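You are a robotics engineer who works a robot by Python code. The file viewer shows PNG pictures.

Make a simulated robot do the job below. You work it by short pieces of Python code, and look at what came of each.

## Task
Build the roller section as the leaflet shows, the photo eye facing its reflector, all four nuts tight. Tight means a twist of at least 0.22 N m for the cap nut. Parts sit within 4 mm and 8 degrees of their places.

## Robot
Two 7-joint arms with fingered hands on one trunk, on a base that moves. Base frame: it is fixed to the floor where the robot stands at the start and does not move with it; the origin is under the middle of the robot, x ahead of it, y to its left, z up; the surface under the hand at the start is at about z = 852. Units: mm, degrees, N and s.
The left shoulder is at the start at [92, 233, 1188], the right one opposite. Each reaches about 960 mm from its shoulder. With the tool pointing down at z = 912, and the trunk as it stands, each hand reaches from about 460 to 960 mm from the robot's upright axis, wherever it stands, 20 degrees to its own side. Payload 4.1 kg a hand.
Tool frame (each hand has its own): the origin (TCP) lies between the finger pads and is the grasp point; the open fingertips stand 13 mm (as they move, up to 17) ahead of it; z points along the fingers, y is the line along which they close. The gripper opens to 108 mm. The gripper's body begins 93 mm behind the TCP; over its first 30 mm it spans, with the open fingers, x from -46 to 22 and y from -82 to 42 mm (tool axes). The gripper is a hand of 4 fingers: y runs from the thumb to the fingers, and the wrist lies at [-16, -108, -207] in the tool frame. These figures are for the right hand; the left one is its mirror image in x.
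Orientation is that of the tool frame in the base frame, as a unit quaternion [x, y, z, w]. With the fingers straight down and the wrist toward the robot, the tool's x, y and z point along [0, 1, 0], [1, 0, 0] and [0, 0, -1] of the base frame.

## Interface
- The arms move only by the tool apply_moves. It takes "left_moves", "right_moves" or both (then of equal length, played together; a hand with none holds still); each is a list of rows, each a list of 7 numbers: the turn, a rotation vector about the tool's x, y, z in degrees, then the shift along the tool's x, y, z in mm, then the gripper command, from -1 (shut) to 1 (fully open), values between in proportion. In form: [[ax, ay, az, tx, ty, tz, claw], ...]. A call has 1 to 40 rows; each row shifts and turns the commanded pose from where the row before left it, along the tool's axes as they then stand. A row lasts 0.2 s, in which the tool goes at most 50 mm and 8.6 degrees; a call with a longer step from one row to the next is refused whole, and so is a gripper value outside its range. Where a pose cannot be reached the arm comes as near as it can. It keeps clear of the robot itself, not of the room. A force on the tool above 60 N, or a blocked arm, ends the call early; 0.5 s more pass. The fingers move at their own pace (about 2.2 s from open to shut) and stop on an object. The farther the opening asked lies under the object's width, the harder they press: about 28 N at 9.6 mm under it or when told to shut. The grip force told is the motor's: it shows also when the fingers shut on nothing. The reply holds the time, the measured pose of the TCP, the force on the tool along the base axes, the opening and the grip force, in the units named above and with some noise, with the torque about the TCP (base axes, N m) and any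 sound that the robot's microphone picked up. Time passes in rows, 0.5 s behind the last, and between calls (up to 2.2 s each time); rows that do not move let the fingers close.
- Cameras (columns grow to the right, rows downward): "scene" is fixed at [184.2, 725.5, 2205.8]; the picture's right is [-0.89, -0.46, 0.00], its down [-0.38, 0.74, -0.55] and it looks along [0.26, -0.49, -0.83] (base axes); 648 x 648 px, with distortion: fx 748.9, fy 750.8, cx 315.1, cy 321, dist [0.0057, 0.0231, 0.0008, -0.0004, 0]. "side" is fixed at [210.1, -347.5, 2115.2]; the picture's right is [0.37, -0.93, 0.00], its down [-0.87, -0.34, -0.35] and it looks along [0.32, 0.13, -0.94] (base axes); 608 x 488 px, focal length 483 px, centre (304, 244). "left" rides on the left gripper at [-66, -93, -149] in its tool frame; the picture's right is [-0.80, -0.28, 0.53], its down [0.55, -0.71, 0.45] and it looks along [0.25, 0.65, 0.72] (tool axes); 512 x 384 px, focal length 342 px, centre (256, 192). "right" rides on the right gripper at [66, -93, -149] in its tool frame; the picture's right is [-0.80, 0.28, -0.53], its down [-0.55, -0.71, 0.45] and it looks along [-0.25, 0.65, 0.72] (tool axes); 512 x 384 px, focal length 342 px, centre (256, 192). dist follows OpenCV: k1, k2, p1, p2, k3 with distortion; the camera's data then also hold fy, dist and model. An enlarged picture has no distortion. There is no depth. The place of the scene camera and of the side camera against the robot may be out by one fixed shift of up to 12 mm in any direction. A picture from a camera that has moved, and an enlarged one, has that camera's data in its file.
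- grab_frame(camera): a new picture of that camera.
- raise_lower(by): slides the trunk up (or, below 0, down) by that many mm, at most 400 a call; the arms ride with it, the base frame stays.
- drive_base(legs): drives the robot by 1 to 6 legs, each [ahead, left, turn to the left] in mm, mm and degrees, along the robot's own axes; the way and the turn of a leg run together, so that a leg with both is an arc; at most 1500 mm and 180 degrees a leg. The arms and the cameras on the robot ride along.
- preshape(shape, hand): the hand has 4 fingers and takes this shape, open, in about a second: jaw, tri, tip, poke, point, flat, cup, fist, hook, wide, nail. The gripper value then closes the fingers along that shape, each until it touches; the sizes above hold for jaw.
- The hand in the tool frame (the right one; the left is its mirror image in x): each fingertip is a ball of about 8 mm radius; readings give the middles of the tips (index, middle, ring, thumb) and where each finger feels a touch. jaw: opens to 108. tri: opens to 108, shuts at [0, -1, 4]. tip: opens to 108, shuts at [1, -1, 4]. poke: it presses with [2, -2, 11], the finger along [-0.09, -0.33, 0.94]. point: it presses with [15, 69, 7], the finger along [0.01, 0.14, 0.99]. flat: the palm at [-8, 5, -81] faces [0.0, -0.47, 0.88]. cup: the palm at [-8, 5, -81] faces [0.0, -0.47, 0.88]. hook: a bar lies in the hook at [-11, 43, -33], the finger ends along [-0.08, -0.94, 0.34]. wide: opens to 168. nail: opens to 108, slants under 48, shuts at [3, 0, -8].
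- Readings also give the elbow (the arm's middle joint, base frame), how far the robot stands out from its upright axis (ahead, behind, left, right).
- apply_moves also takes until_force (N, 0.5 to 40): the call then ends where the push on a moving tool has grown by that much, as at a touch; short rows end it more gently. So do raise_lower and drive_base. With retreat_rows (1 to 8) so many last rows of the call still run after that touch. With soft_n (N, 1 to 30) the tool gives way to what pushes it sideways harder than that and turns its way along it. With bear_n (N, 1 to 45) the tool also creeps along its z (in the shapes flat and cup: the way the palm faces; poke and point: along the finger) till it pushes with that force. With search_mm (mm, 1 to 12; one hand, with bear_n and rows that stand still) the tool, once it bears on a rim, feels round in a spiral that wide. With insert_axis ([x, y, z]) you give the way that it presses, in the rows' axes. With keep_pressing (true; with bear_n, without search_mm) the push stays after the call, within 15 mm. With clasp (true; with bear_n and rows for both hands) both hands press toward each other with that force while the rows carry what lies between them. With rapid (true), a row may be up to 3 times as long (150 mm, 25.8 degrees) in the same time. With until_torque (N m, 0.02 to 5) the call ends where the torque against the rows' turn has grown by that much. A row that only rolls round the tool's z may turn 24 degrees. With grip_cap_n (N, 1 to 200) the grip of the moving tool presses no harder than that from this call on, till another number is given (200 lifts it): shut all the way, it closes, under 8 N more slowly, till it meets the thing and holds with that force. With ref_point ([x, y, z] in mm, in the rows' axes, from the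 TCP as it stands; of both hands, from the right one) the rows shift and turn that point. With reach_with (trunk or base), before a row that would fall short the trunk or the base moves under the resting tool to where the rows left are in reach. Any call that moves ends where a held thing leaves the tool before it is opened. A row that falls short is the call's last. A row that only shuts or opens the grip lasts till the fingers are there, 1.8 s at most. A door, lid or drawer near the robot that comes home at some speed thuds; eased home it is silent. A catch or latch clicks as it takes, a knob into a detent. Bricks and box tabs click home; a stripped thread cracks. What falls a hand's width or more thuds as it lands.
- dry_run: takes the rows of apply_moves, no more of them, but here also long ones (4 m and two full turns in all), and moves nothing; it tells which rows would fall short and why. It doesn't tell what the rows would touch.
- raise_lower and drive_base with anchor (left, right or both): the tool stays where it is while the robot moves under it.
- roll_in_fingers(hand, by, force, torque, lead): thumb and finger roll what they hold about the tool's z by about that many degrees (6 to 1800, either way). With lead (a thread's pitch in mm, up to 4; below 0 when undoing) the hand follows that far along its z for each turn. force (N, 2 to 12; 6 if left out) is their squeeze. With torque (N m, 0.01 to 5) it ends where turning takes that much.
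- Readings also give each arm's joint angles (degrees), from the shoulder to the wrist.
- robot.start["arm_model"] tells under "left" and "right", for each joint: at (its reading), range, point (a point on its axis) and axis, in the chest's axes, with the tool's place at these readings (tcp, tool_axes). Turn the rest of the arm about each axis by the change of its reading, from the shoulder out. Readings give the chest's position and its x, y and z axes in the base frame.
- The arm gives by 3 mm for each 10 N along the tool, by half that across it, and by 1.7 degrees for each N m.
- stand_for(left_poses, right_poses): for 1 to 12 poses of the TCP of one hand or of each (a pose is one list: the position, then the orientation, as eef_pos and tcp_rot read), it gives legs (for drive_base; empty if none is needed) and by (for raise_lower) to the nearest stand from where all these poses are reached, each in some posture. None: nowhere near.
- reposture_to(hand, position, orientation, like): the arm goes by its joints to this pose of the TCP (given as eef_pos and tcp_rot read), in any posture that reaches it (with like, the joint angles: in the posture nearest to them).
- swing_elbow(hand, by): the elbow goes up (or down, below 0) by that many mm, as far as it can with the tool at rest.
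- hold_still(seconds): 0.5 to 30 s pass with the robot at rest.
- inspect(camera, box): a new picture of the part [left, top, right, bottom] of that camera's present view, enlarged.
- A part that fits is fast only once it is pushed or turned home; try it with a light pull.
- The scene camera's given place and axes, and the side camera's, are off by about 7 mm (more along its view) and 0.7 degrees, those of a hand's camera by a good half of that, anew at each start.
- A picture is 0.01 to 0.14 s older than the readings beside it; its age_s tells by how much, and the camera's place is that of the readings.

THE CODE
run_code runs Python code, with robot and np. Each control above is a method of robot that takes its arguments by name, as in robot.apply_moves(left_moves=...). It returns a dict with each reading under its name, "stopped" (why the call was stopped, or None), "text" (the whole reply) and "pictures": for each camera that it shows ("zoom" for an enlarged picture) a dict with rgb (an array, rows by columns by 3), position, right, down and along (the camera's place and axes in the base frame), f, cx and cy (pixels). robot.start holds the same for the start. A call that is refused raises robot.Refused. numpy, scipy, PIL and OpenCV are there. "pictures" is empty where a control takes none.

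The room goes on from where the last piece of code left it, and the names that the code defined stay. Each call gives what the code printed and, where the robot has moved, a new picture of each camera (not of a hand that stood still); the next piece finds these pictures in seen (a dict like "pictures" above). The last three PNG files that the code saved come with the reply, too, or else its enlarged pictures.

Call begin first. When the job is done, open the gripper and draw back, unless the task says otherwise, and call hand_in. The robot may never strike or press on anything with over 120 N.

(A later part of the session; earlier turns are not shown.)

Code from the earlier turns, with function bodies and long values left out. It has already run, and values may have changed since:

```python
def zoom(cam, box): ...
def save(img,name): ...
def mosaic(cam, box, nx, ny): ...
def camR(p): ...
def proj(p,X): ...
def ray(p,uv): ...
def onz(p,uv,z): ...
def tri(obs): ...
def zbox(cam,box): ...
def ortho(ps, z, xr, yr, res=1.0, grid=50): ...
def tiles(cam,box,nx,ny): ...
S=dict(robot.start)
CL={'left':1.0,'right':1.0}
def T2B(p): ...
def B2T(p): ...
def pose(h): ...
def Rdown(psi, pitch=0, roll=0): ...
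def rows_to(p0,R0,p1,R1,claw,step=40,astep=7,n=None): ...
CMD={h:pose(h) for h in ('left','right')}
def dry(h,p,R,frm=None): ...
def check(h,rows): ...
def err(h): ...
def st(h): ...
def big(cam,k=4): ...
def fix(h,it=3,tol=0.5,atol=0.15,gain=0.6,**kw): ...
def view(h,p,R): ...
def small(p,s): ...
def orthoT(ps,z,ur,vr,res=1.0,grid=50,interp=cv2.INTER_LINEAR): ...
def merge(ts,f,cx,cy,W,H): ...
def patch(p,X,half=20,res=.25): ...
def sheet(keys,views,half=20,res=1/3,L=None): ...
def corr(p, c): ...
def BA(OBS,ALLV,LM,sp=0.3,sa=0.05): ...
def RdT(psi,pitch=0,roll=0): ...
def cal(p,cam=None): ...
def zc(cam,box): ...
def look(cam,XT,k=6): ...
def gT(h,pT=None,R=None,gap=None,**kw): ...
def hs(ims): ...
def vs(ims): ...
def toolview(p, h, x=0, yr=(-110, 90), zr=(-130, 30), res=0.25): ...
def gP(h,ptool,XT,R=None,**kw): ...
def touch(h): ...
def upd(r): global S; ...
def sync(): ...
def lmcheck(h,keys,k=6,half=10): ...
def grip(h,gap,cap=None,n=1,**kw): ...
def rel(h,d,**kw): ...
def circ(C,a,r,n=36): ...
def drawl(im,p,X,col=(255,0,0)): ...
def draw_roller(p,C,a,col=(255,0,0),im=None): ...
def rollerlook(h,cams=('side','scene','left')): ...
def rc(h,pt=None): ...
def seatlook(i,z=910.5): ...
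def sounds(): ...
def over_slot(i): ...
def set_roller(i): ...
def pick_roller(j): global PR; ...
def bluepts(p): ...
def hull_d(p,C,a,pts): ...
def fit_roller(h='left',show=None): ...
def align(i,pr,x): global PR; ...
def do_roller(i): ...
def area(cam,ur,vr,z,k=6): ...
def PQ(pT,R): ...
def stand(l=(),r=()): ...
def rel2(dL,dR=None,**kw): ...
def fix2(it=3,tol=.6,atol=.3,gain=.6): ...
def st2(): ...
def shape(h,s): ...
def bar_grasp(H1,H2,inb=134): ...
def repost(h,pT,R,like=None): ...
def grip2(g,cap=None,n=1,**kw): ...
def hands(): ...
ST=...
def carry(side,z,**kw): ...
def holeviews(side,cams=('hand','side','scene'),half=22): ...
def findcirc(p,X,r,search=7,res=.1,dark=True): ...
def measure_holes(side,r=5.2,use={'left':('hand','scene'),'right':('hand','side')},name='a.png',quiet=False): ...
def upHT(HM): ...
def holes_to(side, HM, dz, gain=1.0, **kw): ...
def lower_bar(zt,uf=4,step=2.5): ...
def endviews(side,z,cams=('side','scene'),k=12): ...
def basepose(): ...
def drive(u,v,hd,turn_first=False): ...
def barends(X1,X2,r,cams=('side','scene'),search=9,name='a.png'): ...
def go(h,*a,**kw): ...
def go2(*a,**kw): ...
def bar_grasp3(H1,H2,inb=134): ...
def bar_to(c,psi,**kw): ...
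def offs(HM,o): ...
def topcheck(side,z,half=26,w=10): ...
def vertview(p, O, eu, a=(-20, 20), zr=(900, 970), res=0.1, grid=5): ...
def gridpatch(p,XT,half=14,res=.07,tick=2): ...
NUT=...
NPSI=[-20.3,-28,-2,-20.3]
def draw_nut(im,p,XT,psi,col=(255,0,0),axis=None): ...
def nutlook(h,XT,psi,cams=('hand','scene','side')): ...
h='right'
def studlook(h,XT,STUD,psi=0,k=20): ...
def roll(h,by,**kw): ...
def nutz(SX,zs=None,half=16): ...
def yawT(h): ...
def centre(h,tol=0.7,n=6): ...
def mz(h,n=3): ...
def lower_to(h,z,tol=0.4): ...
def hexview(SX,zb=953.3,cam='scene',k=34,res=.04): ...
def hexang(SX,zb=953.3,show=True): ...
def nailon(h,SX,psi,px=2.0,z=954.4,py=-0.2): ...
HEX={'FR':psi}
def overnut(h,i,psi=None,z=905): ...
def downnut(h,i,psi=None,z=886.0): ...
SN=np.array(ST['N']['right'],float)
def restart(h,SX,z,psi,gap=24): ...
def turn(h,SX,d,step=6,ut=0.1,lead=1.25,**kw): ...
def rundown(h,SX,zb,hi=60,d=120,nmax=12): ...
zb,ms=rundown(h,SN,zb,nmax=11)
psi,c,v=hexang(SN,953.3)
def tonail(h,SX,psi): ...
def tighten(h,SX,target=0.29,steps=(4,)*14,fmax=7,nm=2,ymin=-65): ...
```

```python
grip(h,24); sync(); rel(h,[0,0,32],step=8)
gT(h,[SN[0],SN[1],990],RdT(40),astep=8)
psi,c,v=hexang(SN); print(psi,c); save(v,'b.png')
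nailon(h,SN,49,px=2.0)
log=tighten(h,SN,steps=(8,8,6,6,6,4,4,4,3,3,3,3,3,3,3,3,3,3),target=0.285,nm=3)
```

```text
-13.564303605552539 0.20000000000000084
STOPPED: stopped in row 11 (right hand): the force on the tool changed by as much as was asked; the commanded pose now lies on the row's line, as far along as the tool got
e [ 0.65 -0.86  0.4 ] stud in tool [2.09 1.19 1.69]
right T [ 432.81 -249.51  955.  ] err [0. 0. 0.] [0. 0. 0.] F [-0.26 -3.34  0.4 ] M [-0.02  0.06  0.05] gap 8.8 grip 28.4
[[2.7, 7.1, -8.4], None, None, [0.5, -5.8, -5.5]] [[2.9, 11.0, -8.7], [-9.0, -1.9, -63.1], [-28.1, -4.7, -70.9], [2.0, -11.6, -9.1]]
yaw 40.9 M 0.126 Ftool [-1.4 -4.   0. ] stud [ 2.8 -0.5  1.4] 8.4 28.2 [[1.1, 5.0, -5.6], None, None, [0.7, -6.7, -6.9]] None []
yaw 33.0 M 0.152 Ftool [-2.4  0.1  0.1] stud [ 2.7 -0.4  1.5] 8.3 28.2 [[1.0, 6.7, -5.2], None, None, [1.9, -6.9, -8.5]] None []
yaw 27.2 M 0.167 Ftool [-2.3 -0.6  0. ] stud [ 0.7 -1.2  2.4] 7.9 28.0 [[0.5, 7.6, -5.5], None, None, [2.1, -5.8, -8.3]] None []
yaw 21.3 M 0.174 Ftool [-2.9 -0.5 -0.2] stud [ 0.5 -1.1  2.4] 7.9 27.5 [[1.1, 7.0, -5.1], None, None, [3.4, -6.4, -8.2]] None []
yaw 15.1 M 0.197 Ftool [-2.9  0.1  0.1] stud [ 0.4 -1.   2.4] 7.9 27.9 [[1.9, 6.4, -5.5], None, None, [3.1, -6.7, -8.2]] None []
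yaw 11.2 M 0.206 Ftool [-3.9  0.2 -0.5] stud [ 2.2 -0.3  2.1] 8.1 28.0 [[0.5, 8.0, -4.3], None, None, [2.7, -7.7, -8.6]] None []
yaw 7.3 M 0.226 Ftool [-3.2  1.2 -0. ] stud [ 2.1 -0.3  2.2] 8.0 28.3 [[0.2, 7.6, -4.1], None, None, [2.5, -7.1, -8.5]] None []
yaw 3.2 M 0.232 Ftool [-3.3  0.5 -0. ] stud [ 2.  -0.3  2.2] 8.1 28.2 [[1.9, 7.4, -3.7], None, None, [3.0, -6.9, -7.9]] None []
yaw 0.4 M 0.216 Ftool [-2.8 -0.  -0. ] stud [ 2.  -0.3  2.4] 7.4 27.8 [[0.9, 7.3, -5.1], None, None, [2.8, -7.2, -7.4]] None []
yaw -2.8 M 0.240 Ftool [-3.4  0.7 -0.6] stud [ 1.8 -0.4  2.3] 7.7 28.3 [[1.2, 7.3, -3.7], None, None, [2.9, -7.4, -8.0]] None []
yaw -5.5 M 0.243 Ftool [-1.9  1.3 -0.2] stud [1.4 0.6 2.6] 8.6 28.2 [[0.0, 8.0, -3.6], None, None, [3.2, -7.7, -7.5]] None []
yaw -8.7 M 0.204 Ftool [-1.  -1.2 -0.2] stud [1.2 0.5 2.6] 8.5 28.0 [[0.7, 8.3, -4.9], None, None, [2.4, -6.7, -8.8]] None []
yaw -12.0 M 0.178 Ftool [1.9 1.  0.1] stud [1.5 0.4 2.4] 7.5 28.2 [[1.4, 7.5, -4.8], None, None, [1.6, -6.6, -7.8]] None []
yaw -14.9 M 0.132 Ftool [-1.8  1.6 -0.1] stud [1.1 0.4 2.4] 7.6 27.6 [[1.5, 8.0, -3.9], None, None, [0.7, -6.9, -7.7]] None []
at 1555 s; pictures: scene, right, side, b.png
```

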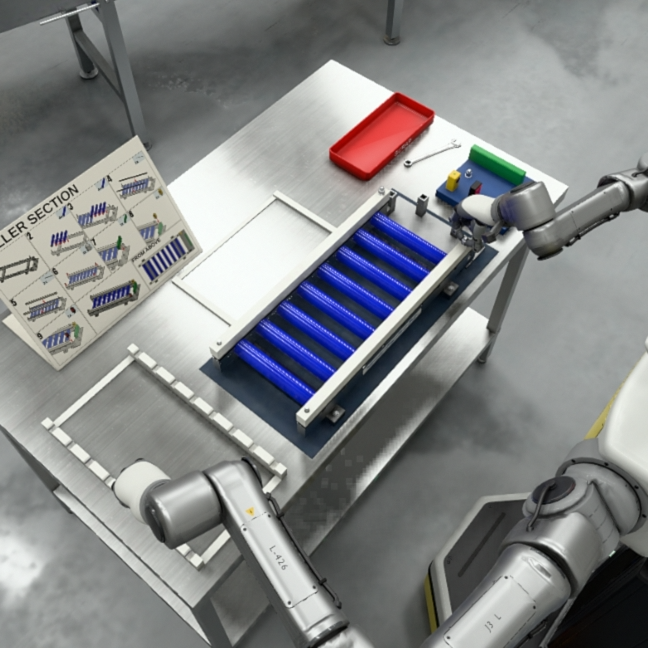

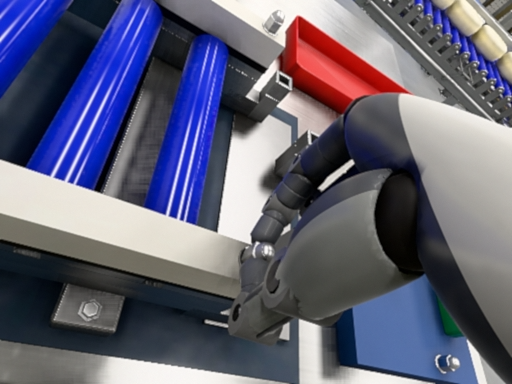

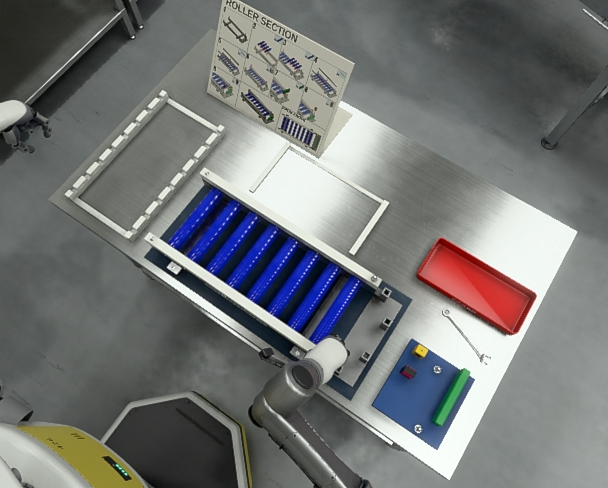

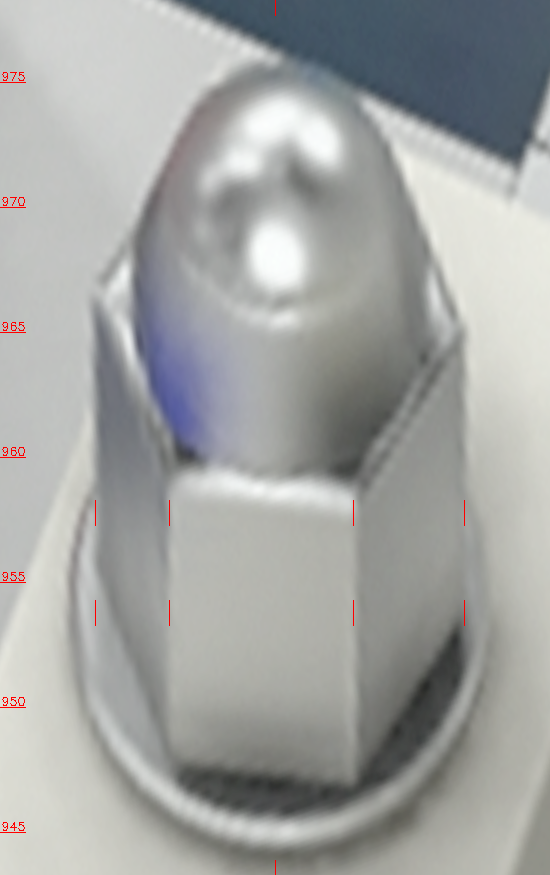

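```python
def offnut(h,SX,psi=40):
    grip(h,24); sync(); rel(h,[0,0,32],step=8)
    gT(h,[SX[0],SX[1],990],RdT(psi),astep=8)
    a,c,v=hexang(SX); print('hex',a,c); save(v,'b.png'); return a
def nailon(h,SX,psi,px=2.0,z=954.2,py=-0.2):
    sg=1 if h=='right' else -1
    P=np.array([sg*px,py,0])
    gP(h,P,[SX[0],SX[1],983],RdT(psi),gap=21,step=15); centre(h)
    gP(h,P,[SX[0],SX[1],z+1.5],RdT(psi),step=3,until_force=3)
    CMD[h]=(T2B([SX[0],SX[1],z+0.5])-RdT(psi)@P,RdT(psi)); e=centre(h,0.7,5)
    grip(h,0,cap=4); sync()
    for k in range(4):
        dz=z-B2T(pose(h)[0])[2]
        if dz>-0.35 or S[h+'_wrist_force'][2]>1.5: break
        rel(h,[0,0,max(dz,-1)*0.8],still=1); sync()
    grip(h,0,cap=200,n=3); sync()
    p,R=pose(h); print('e',e,'stud in tool',R.T@(T2B([SX[0],SX[1],953.3])-p)); st(h); print(touch(h),S[h+'_fingertips'])
a=offnut(h,SN)
nailon(h,SN,a%60+2,px=2.2)
log=tighten(h,SN,steps=(6,6,4,3,3,3,3,3,3,3,3,3,3,3,3),target=0.285,nm=3)
```

```text
hex 12.935696394447461 0.2500000000000009
e [ 0.32 -0.02  0.1 ] stud in tool [ 2.38 -0.02  0.41]
right T [ 432.61 -249.55  953.7 ] err [0. 0. 0.] [0. 0. 0.] F [-3.11 -1.63  1.4 ] M [-0.    0.02 -0.1 ] gap 6.7 grip 28.4
[[3.2, 5.9, -6.9], None, None, [0.1, -6.7, -6.0]] [[3.0, 10.6, -7.5], [-9.1, -1.9, -62.9], [-27.0, -5.1, -71.0], [1.3, -12.1, -9.4]]
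yaw 8.9 M 0.053 Ftool [-0.6 -1.6 -0.1] stud [ 2.7 -0.1  0.6] 6.5 28.5 [[1.9, 5.7, -6.8], None, None, [0.4, -7.1, -7.1]] None []
yaw 2.9 M 0.152 Ftool [-2.2 -3.9  0.1] stud [ 2.7 -0.4  0.6] 6.9 27.8 [[1.7, 6.1, -5.4], None, None, [2.7, -7.6, -7.7]] None []
yaw -0.9 M 0.224 Ftool [-4.7 -2.4 -1.9] stud [ 2.6 -0.4  0.6] 6.8 27.8 [[0.8, 6.8, -3.7], None, None, [2.9, -7.0, -7.9]] None []
yaw -3.7 M 0.246 Ftool [-4.2 -2.7 -1.3] stud [ 2.7 -0.4  0.7] 6.2 28.0 [[1.8, 7.3, -4.3], None, None, [2.4, -6.9, -7.6]] None []
yaw -6.7 M 0.256 Ftool [-4.5 -1.8  0.1] stud [2.1 0.4 1.2] 6.2 28.1 [[0.5, 7.1, -5.1], None, None, [3.2, -7.4, -8.1]] None []
yaw -9.7 M 0.271 Ftool [-3.8 -1.6 -0.1] stud [2.2 0.4 1.2] 6.2 28.1 [[1.1, 7.1, -5.0], None, None, [2.7, -6.5, -8.2]] None []
yaw -12.5 M 0.283 Ftool [-2.9  0.6 -0.3] stud [2.2 0.5 1.3] 6.2 28.1 [[1.7, 6.7, -5.9], None, None, [3.4, -6.7, -8.4]] None []
yaw -15.5 M 0.289 Ftool [-2.   1.3  0.2] stud [2.2 0.6 1.3] 6.2 28.2 [[0.8, 6.3, -6.7], None, None, [3.1, -6.6, -7.9]] None []
at 1590 s; pictures: scene, side, b.png
```

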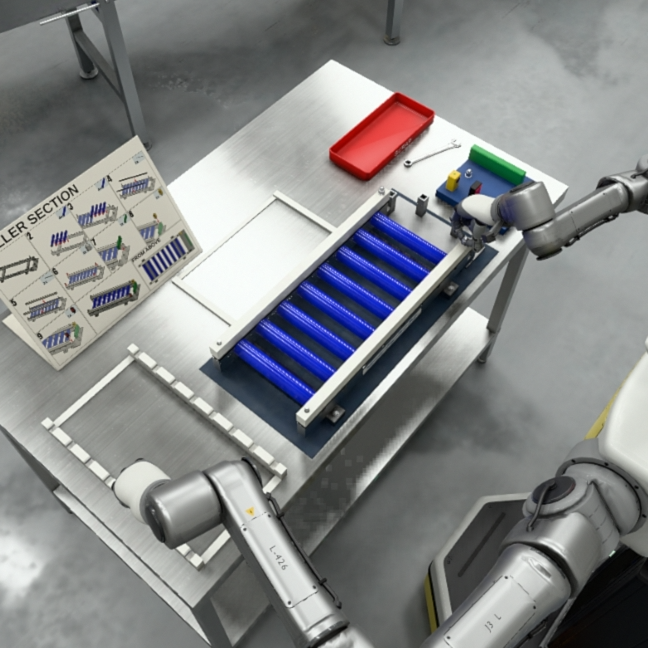

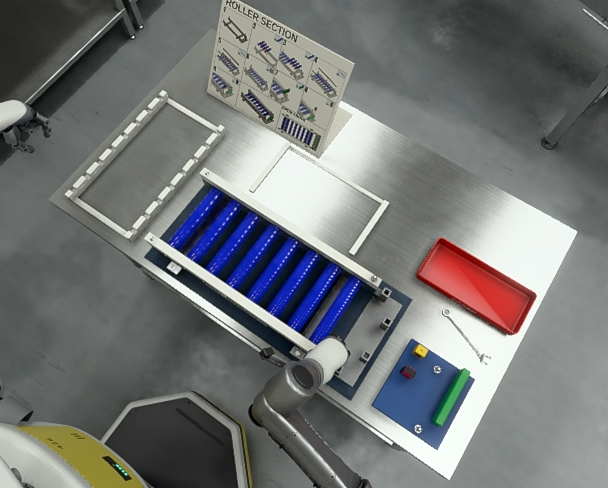

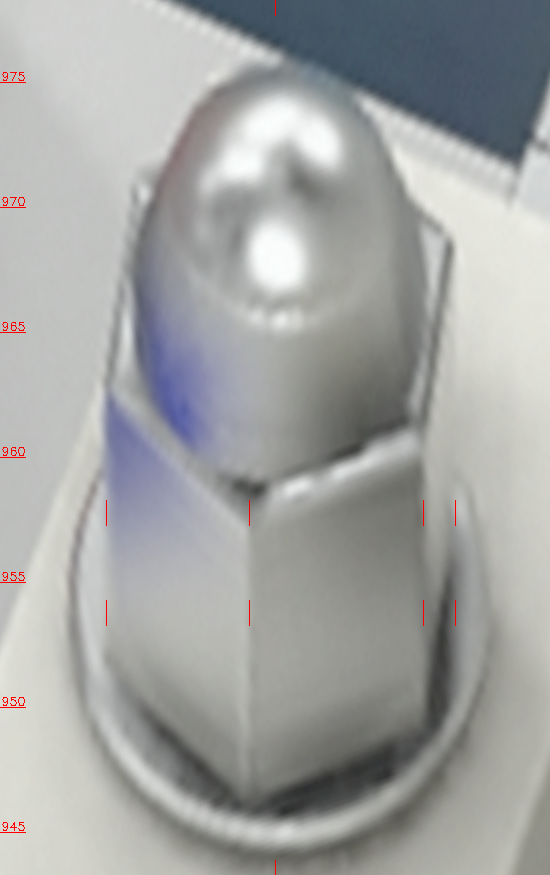

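```python
HEX['NR']=offnut(h,SN)
rel(h,[0,0,30]); shape(h,'tip'); grip(h,25)
i=1
overnut(h,i)
save(nutlook(h,NUT[i],NPSI[i]),'a.png')
ps=cal(robot.grab_frame(camera='scene')['pictures']['scene'],'scene'); pd=cal(robot.grab_frame(camera='side')['pictures']['side'],'side')
save(hs([orthoT(ps,0,(-700,1800),(-500,2000),4,250),orthoT(pd,0,(-700,1800),(-500,2500),4,250),]),'c.png')
print(B2T(onz(pd,(130,38),0)),B2T(onz(pd,(90,0),900)),B2T(onz(pd,(0,95),900)))
```

```text
hex 6.685696394447461 0.20000000000000084
[ 0.24 -0.12  0.4 ] [16.3, 93.7, -34.9, 121.0, 44.4, -59.0, 80.1] [   6.52 -604.42 1182.5 ]
[1398.24 1622.72    0.  ] [ 966.95 1017.79  900.  ] [537.17 983.39 900.  ]
at 1605 s; pictures: scene, right, side, b.png, a.png, c.png
```

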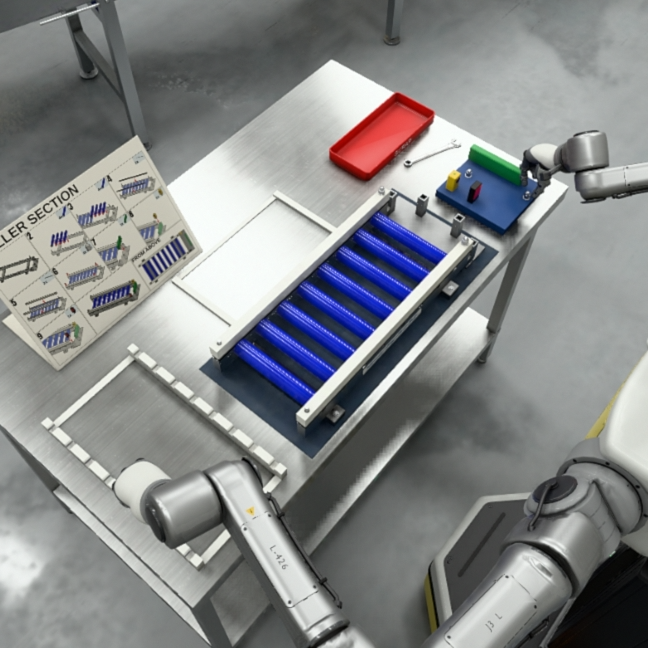

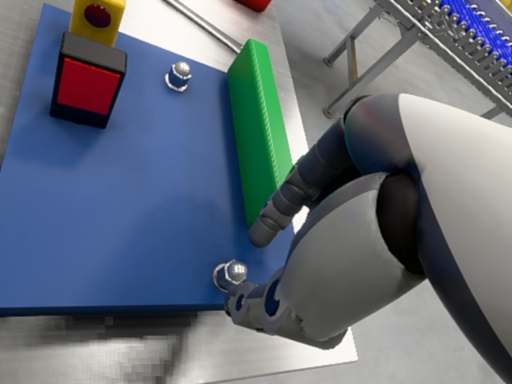

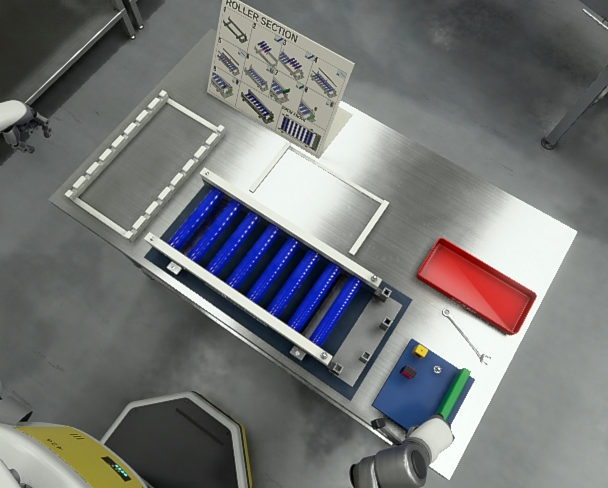

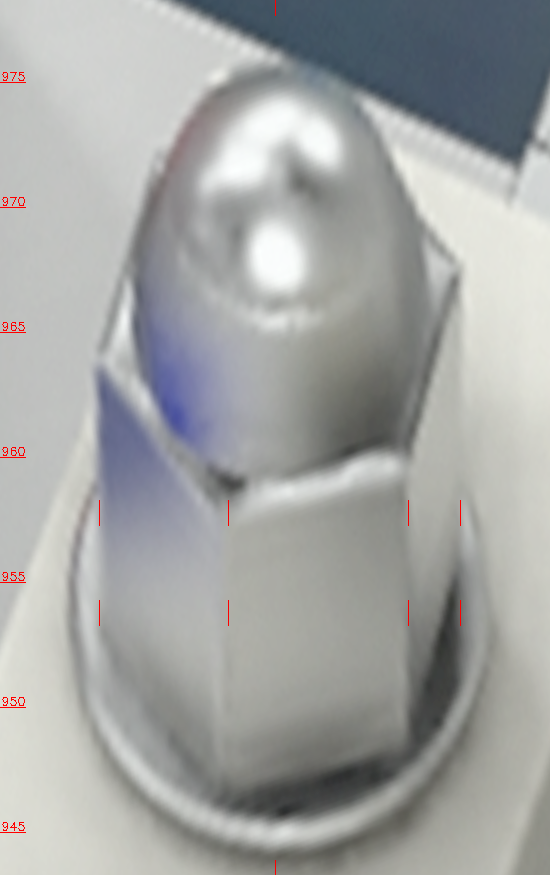

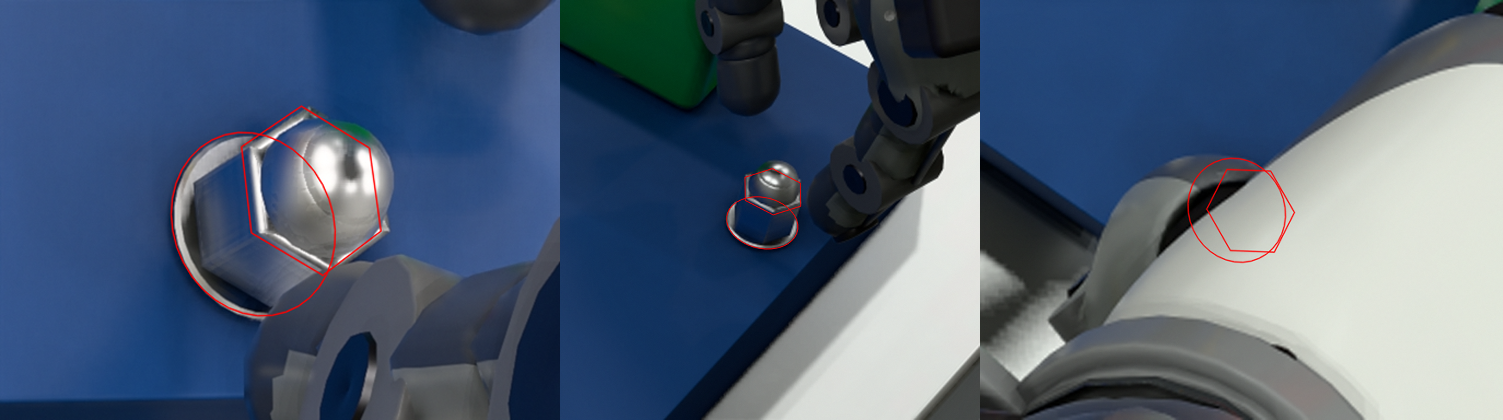

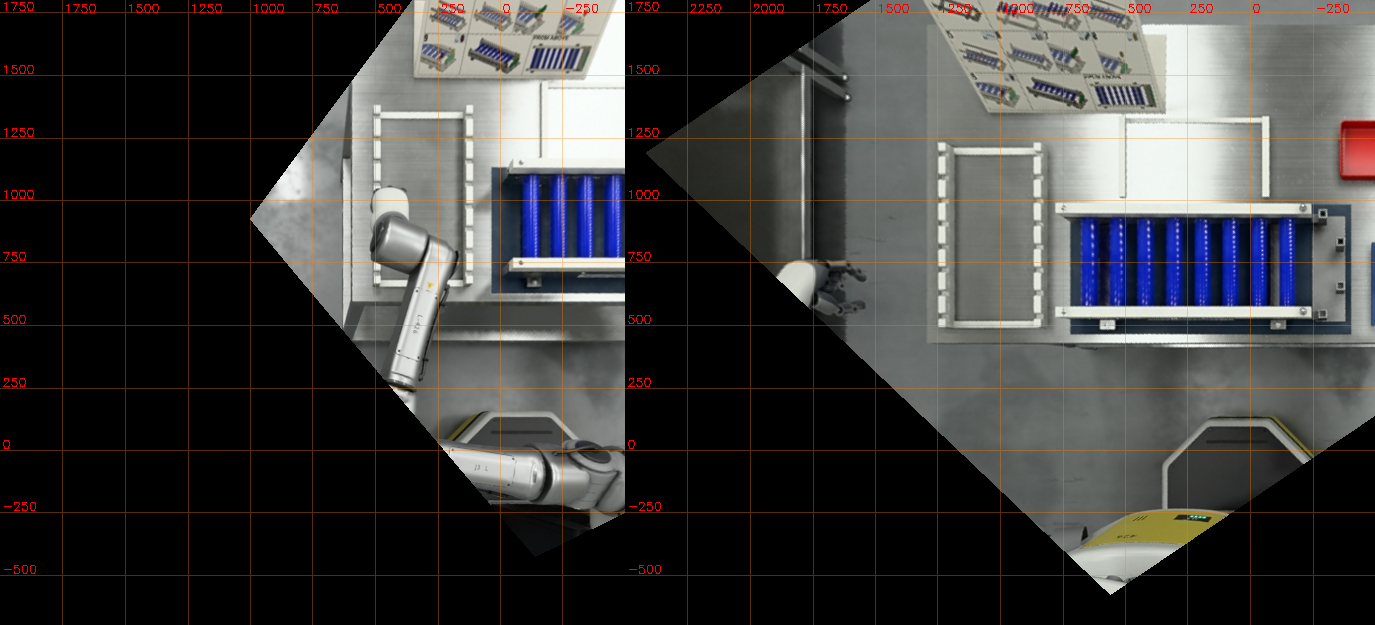

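```python
downnut(h,i)
a=nutlook(h,NUT[i],NPSI[i])
grip(h,0,cap=8); upd(robot.hold_still(seconds=0.5)); st(h); print(touch(h))
p,R=pose(h); PN=R.T@(T2B(NUT[i])-p); print('PN',PN)
b=nutlook(h,NUT[i],NPSI[i])
rel(h,[0,0,24],step=6); print(touch(h))
p,R=pose(h); X=B2T(p+R@PN)
save(vs([a,b,nutlook(h,X,NPSI[i])]),'a.png')
```

```text
[ 0.32  0.41 -0.2 ]
right T [ 425.25 -523.67  885.8 ] err [ 0.32  0.41 -0.2 ] [ 0.02  0.16 -0.36] F [ 0.02 -0.1   1.1 ] M [-0.02 -0.    0.01] gap 23.7 grip 0.1
None
right T [ 425.27 -523.77  885.3 ] err [ 0.34  0.31 -0.7 ] [ 0.11  0.23 -0.36] F [ 0.67 -0.67  0.2 ] M [0. 0. 0.] gap 9.7 grip 7.8
[[1.5, 5.9, 4.0], None, None, [-0.3, -6.6, 2.7]]
PN [ 0.06 -0.4  13.  ]
[[1.0, 6.1, 3.9], None, None, [-0.7, -7.4, 3.2]]
at 1610 s; pictures: scene, right, side, a.png
```

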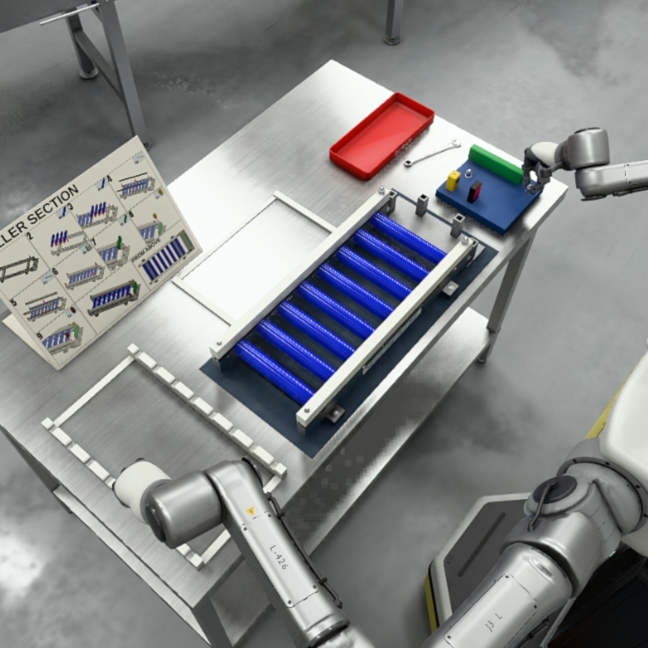

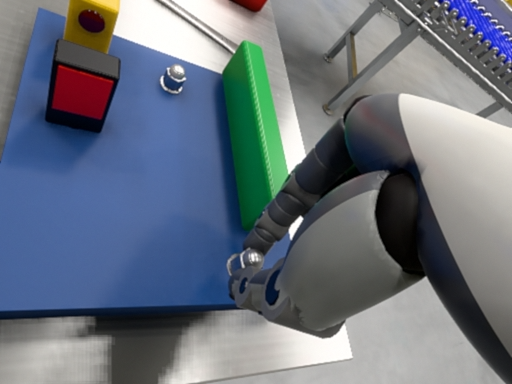

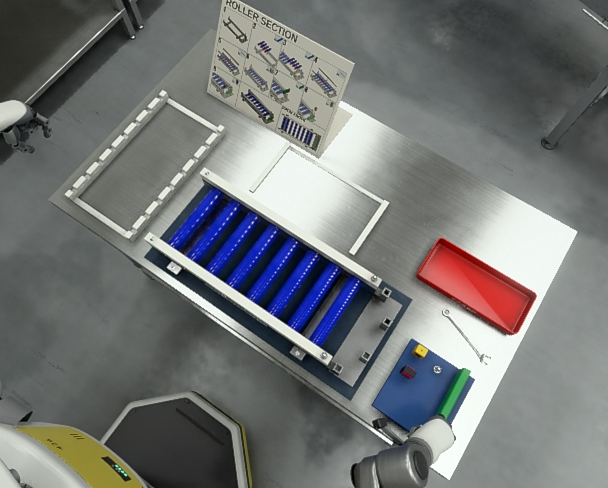

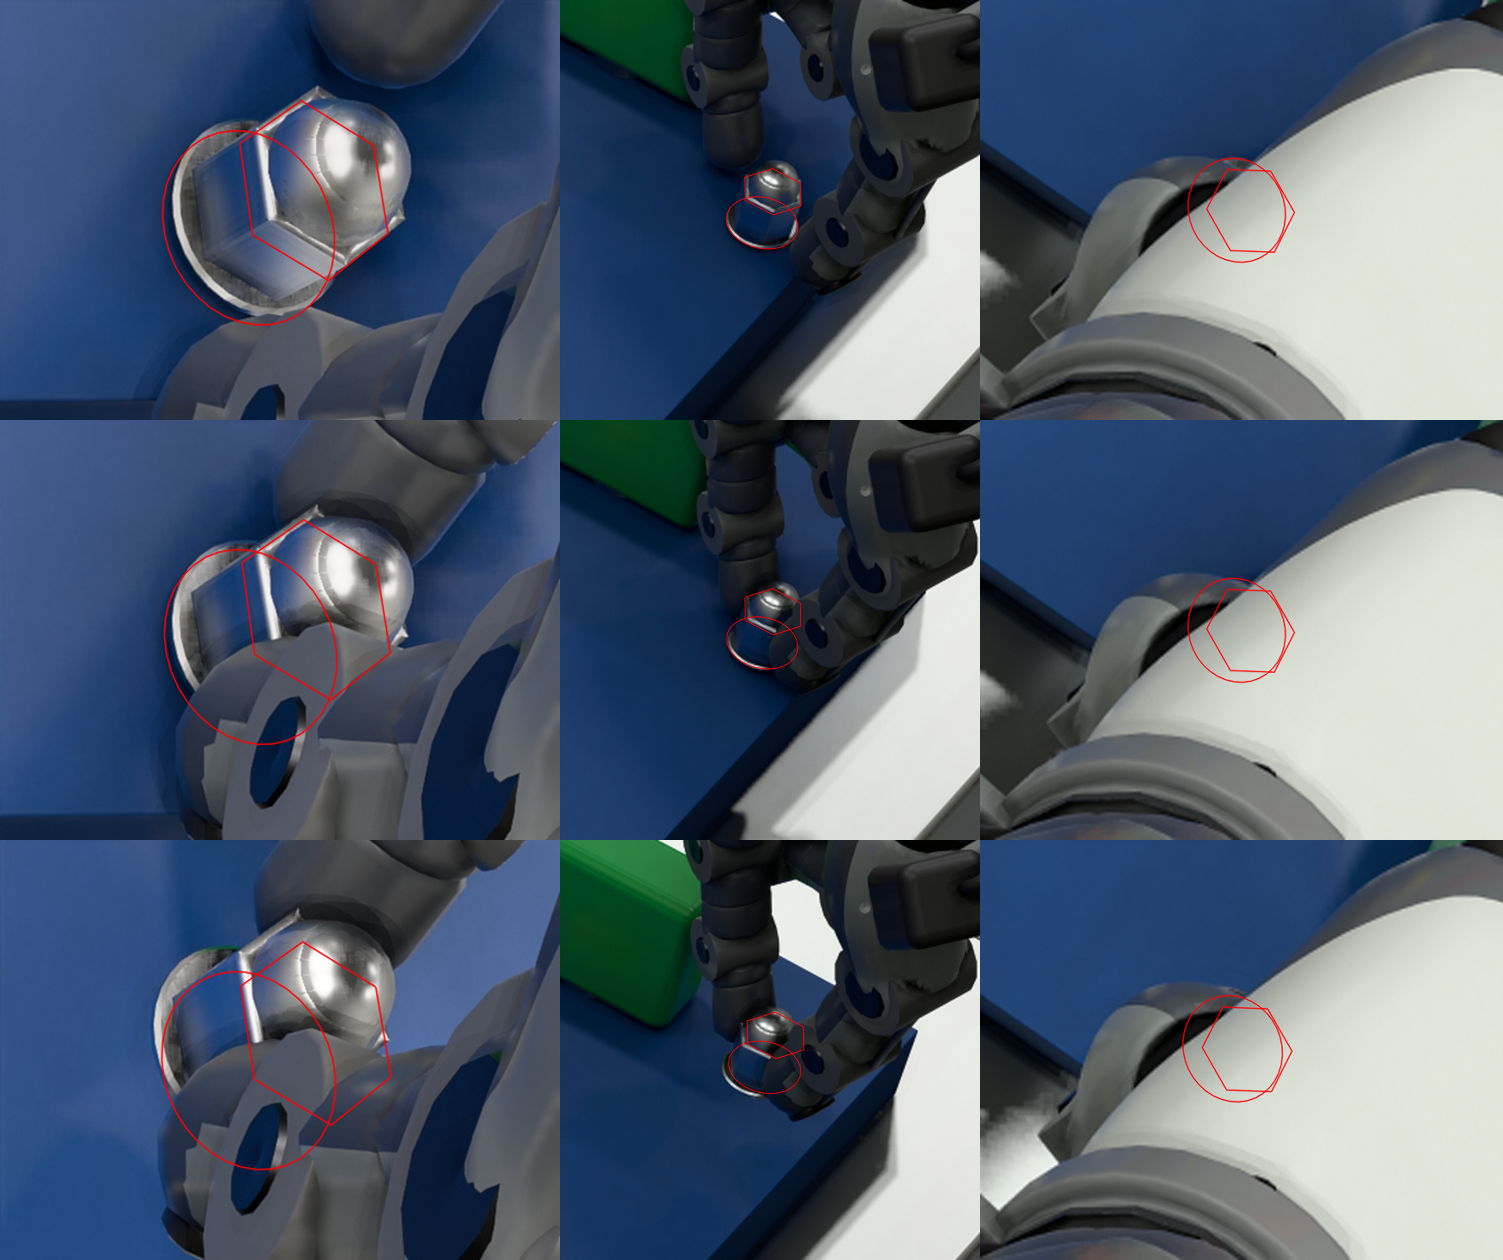

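```python
PN=np.array([0.9,-0.3,13.3])
rel(h,[0,0,110],step=20)
gP(h,PN,[600,-247,1010],RdT(0),step=25); print(touch(h),basepose())
drive(-110,530,0); print(touch(h)); st(h)
SFL=np.array(ST['F']['left'],float); SNL=np.array(ST['N']['left'],float); print(SFL,SNL)
gP(h,PN,[SFL[0],SFL[1],990],RdT(0),step=20)
gP(h,PN,[SFL[0],SFL[1],969],RdT(0),step=6)
print(centre(h,0.6)); st(h); print(touch(h), S['right_joint angles'],B2T(S['right_elbow']))
p,R=pose(h); X=B2T(p+R@PN); print(X)
save(studlook(h,X,SFL,k=24),'a.png')
```

```text
[[1.6, 6.2, 3.5], None, None, [0.6, -6.5, 2.8]] [-123.61   12.6     0.06]
None [-110.65  526.79    0.36] []
[[0.5, 6.1, 4.9], None, None, [0.3, -7.5, 3.2]]
right T [ 617.29  271.33 1021.6 ] err [0. 0. 0.] [0. 0. 0.] F [-0.11  0.49  0.  ] M [0.02 0.02 0.01] gap 10.3 grip 8.1
[657.3  276.38 963.7 ] [432.   276.38 963.7 ]
[-0.12  0.41 -0.2 ]
right T [657.48 275.89 982.1 ] err [-0.12  0.41 -0.2 ] [0.14 0.18 0.36] F [-0.38 -0.6  -0.4 ] M [-0.02 -0.    0.  ] gap 9.9 grip 8.0
[[1.2, 5.5, 3.7], None, None, [0.2, -7.4, 3.2]] [61.3, 51.6, -48.3, 95.5, 50.1, -77.8, 51.2] [ 275.22   65.51 1099.5 ]
[657.13 276.82 968.8 ]
at 1626 s; pictures: scene, right, left, side, a.png
```

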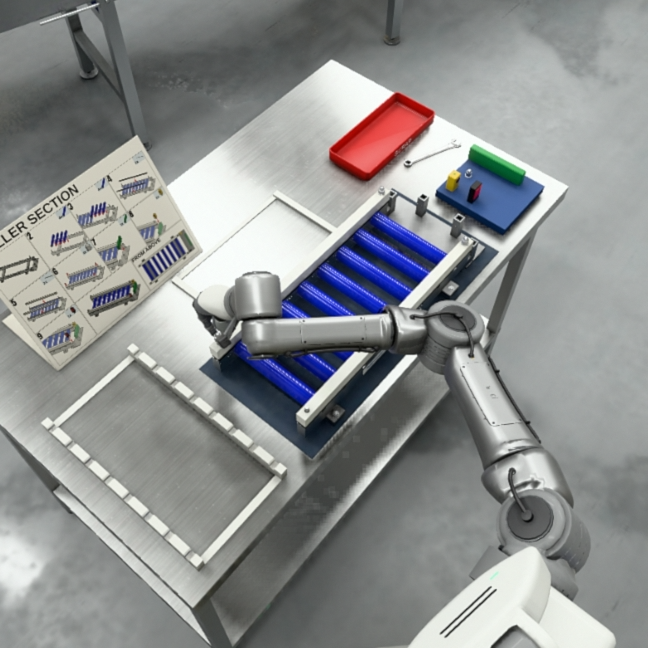

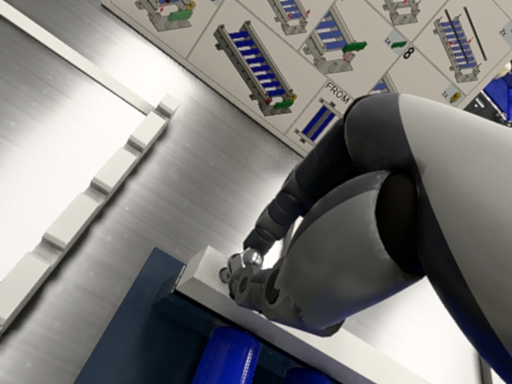

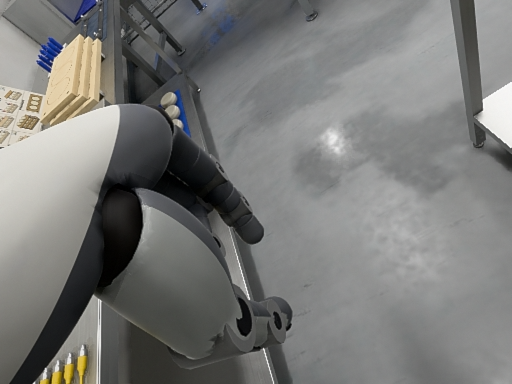

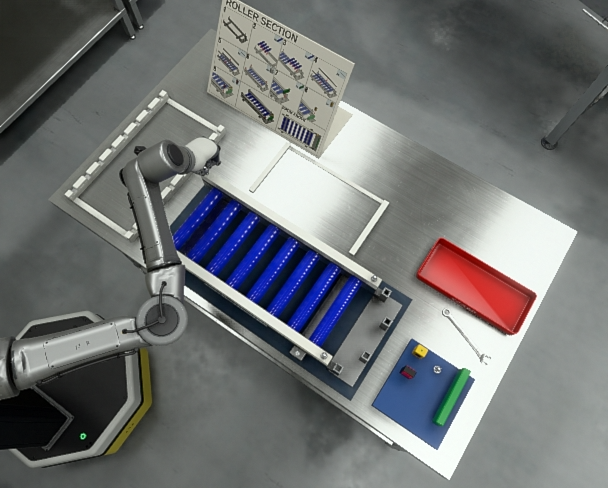

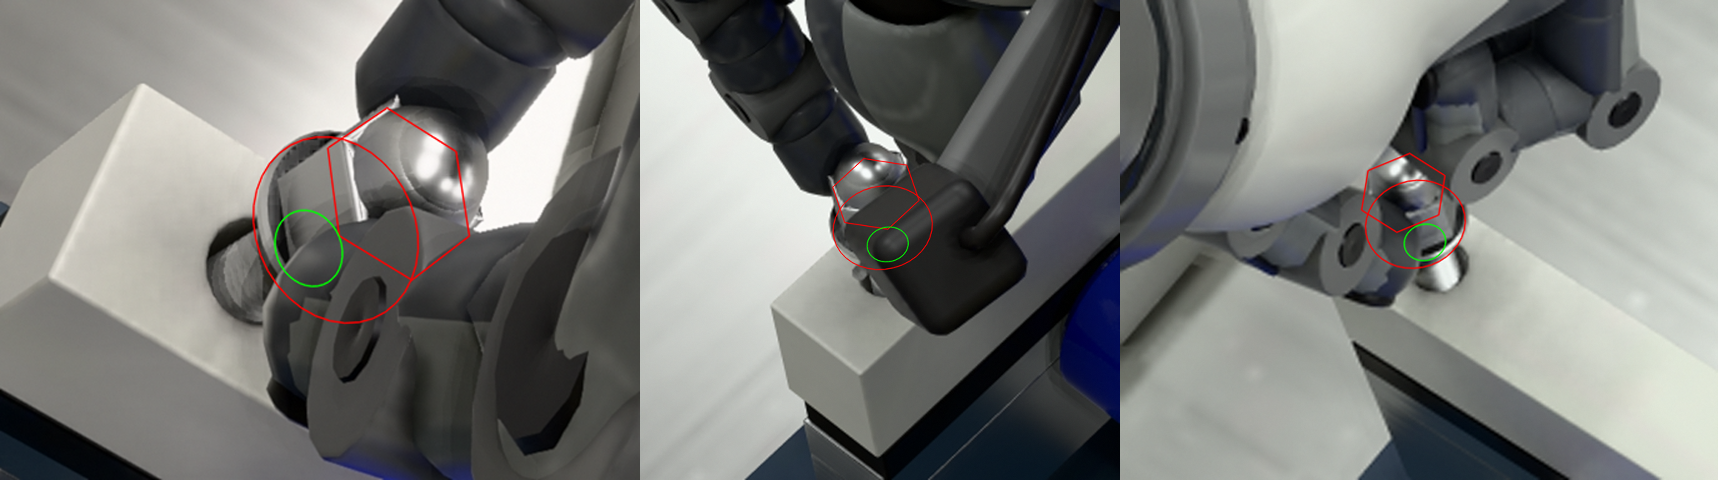

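```python
PN=np.array([0.8,0.1,12.8])
gP(h,PN,[SFL[0],SFL[1],965.8],RdT(0),step=1.5); print(centre(h,0.6,3)); p,R=pose(h); print(B2T(p+R@PN))
r=gP(h,PN,[SFL[0],SFL[1],956.5],RdT(0),step=1,until_force=2.5)
st(h); print(touch(h))
p,R=pose(h); X=B2T(p+R@PN); print(X)
save(studlook(h,X,SFL,k=24),'a.png')
```

```text
[0.26 0.41 0.1 ]
[657.51 276.77 965.9 ]
right T [657.71 275.33 970.3 ] err [ 0.51 -0.25  1.  ] [-0.14 -0.18 -0.37] F [-0.53  2.34  1.3 ] M [-0.03 -0.02 -0.01] gap 9.8 grip 7.8
[[1.3, 6.0, 4.2], None, None, [-0.2, -7.0, 2.9]]
[657.86 276.1  957.5 ]
at 1633 s; pictures: scene, right, side, a.png
```

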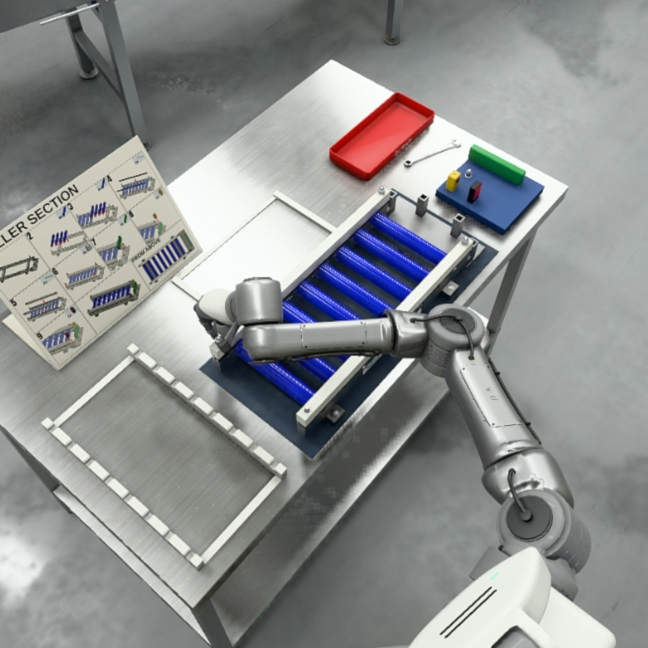

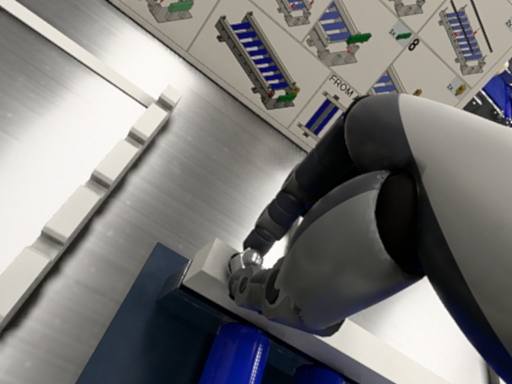

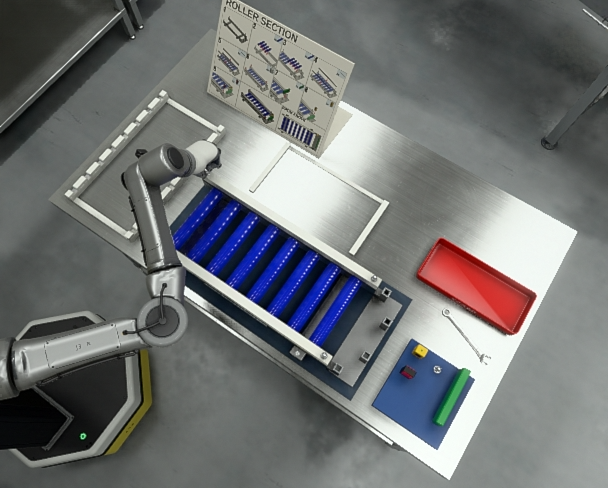

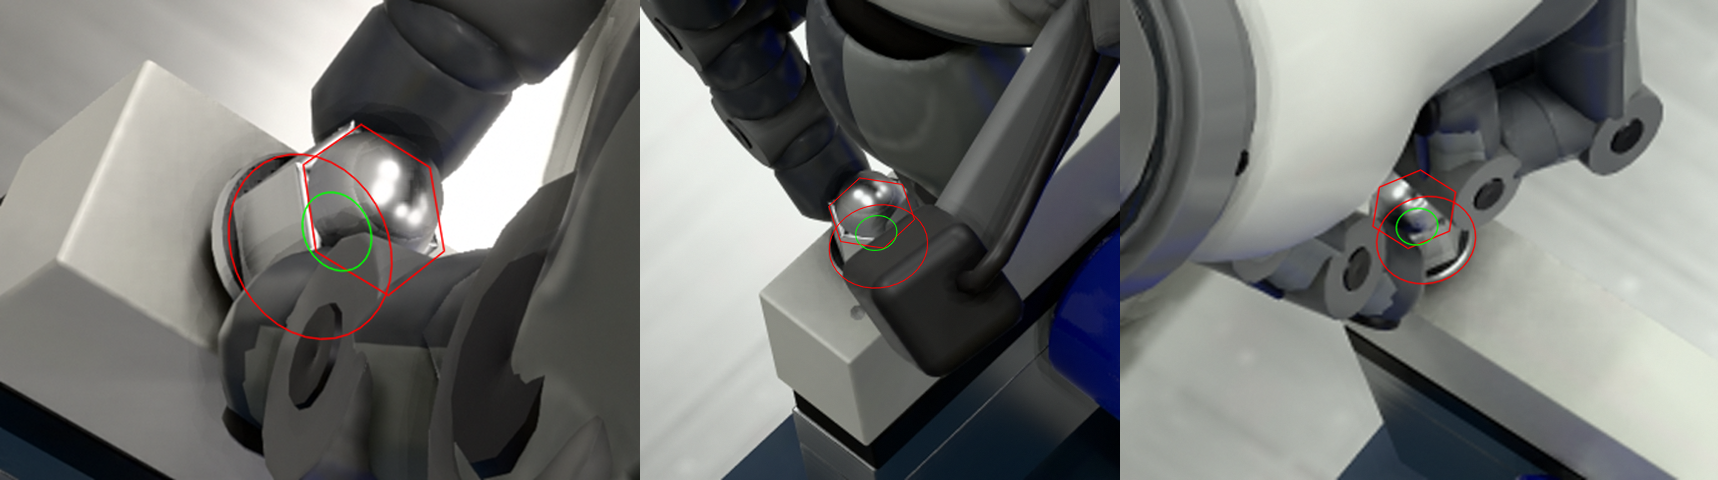

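```python
grip(h,26); upd(robot.hold_still(seconds=0.5)); sync()
print(restart(h,SFL,971.3,60,gap=26))
psi,c,v=hexang(SFL,957.8); print(psi,c); save(v,'b.png')
save(studlook(h,np.array([SFL[0],SFL[1],957.8]),SFL,psi=psi,k=24),'a.png')
```

```text
[-0.52 -0.89 -0.6 ]
-6.392191957156257 0.350000000000001
at 1640 s; pictures: scene, right, side, b.png, a.png
```

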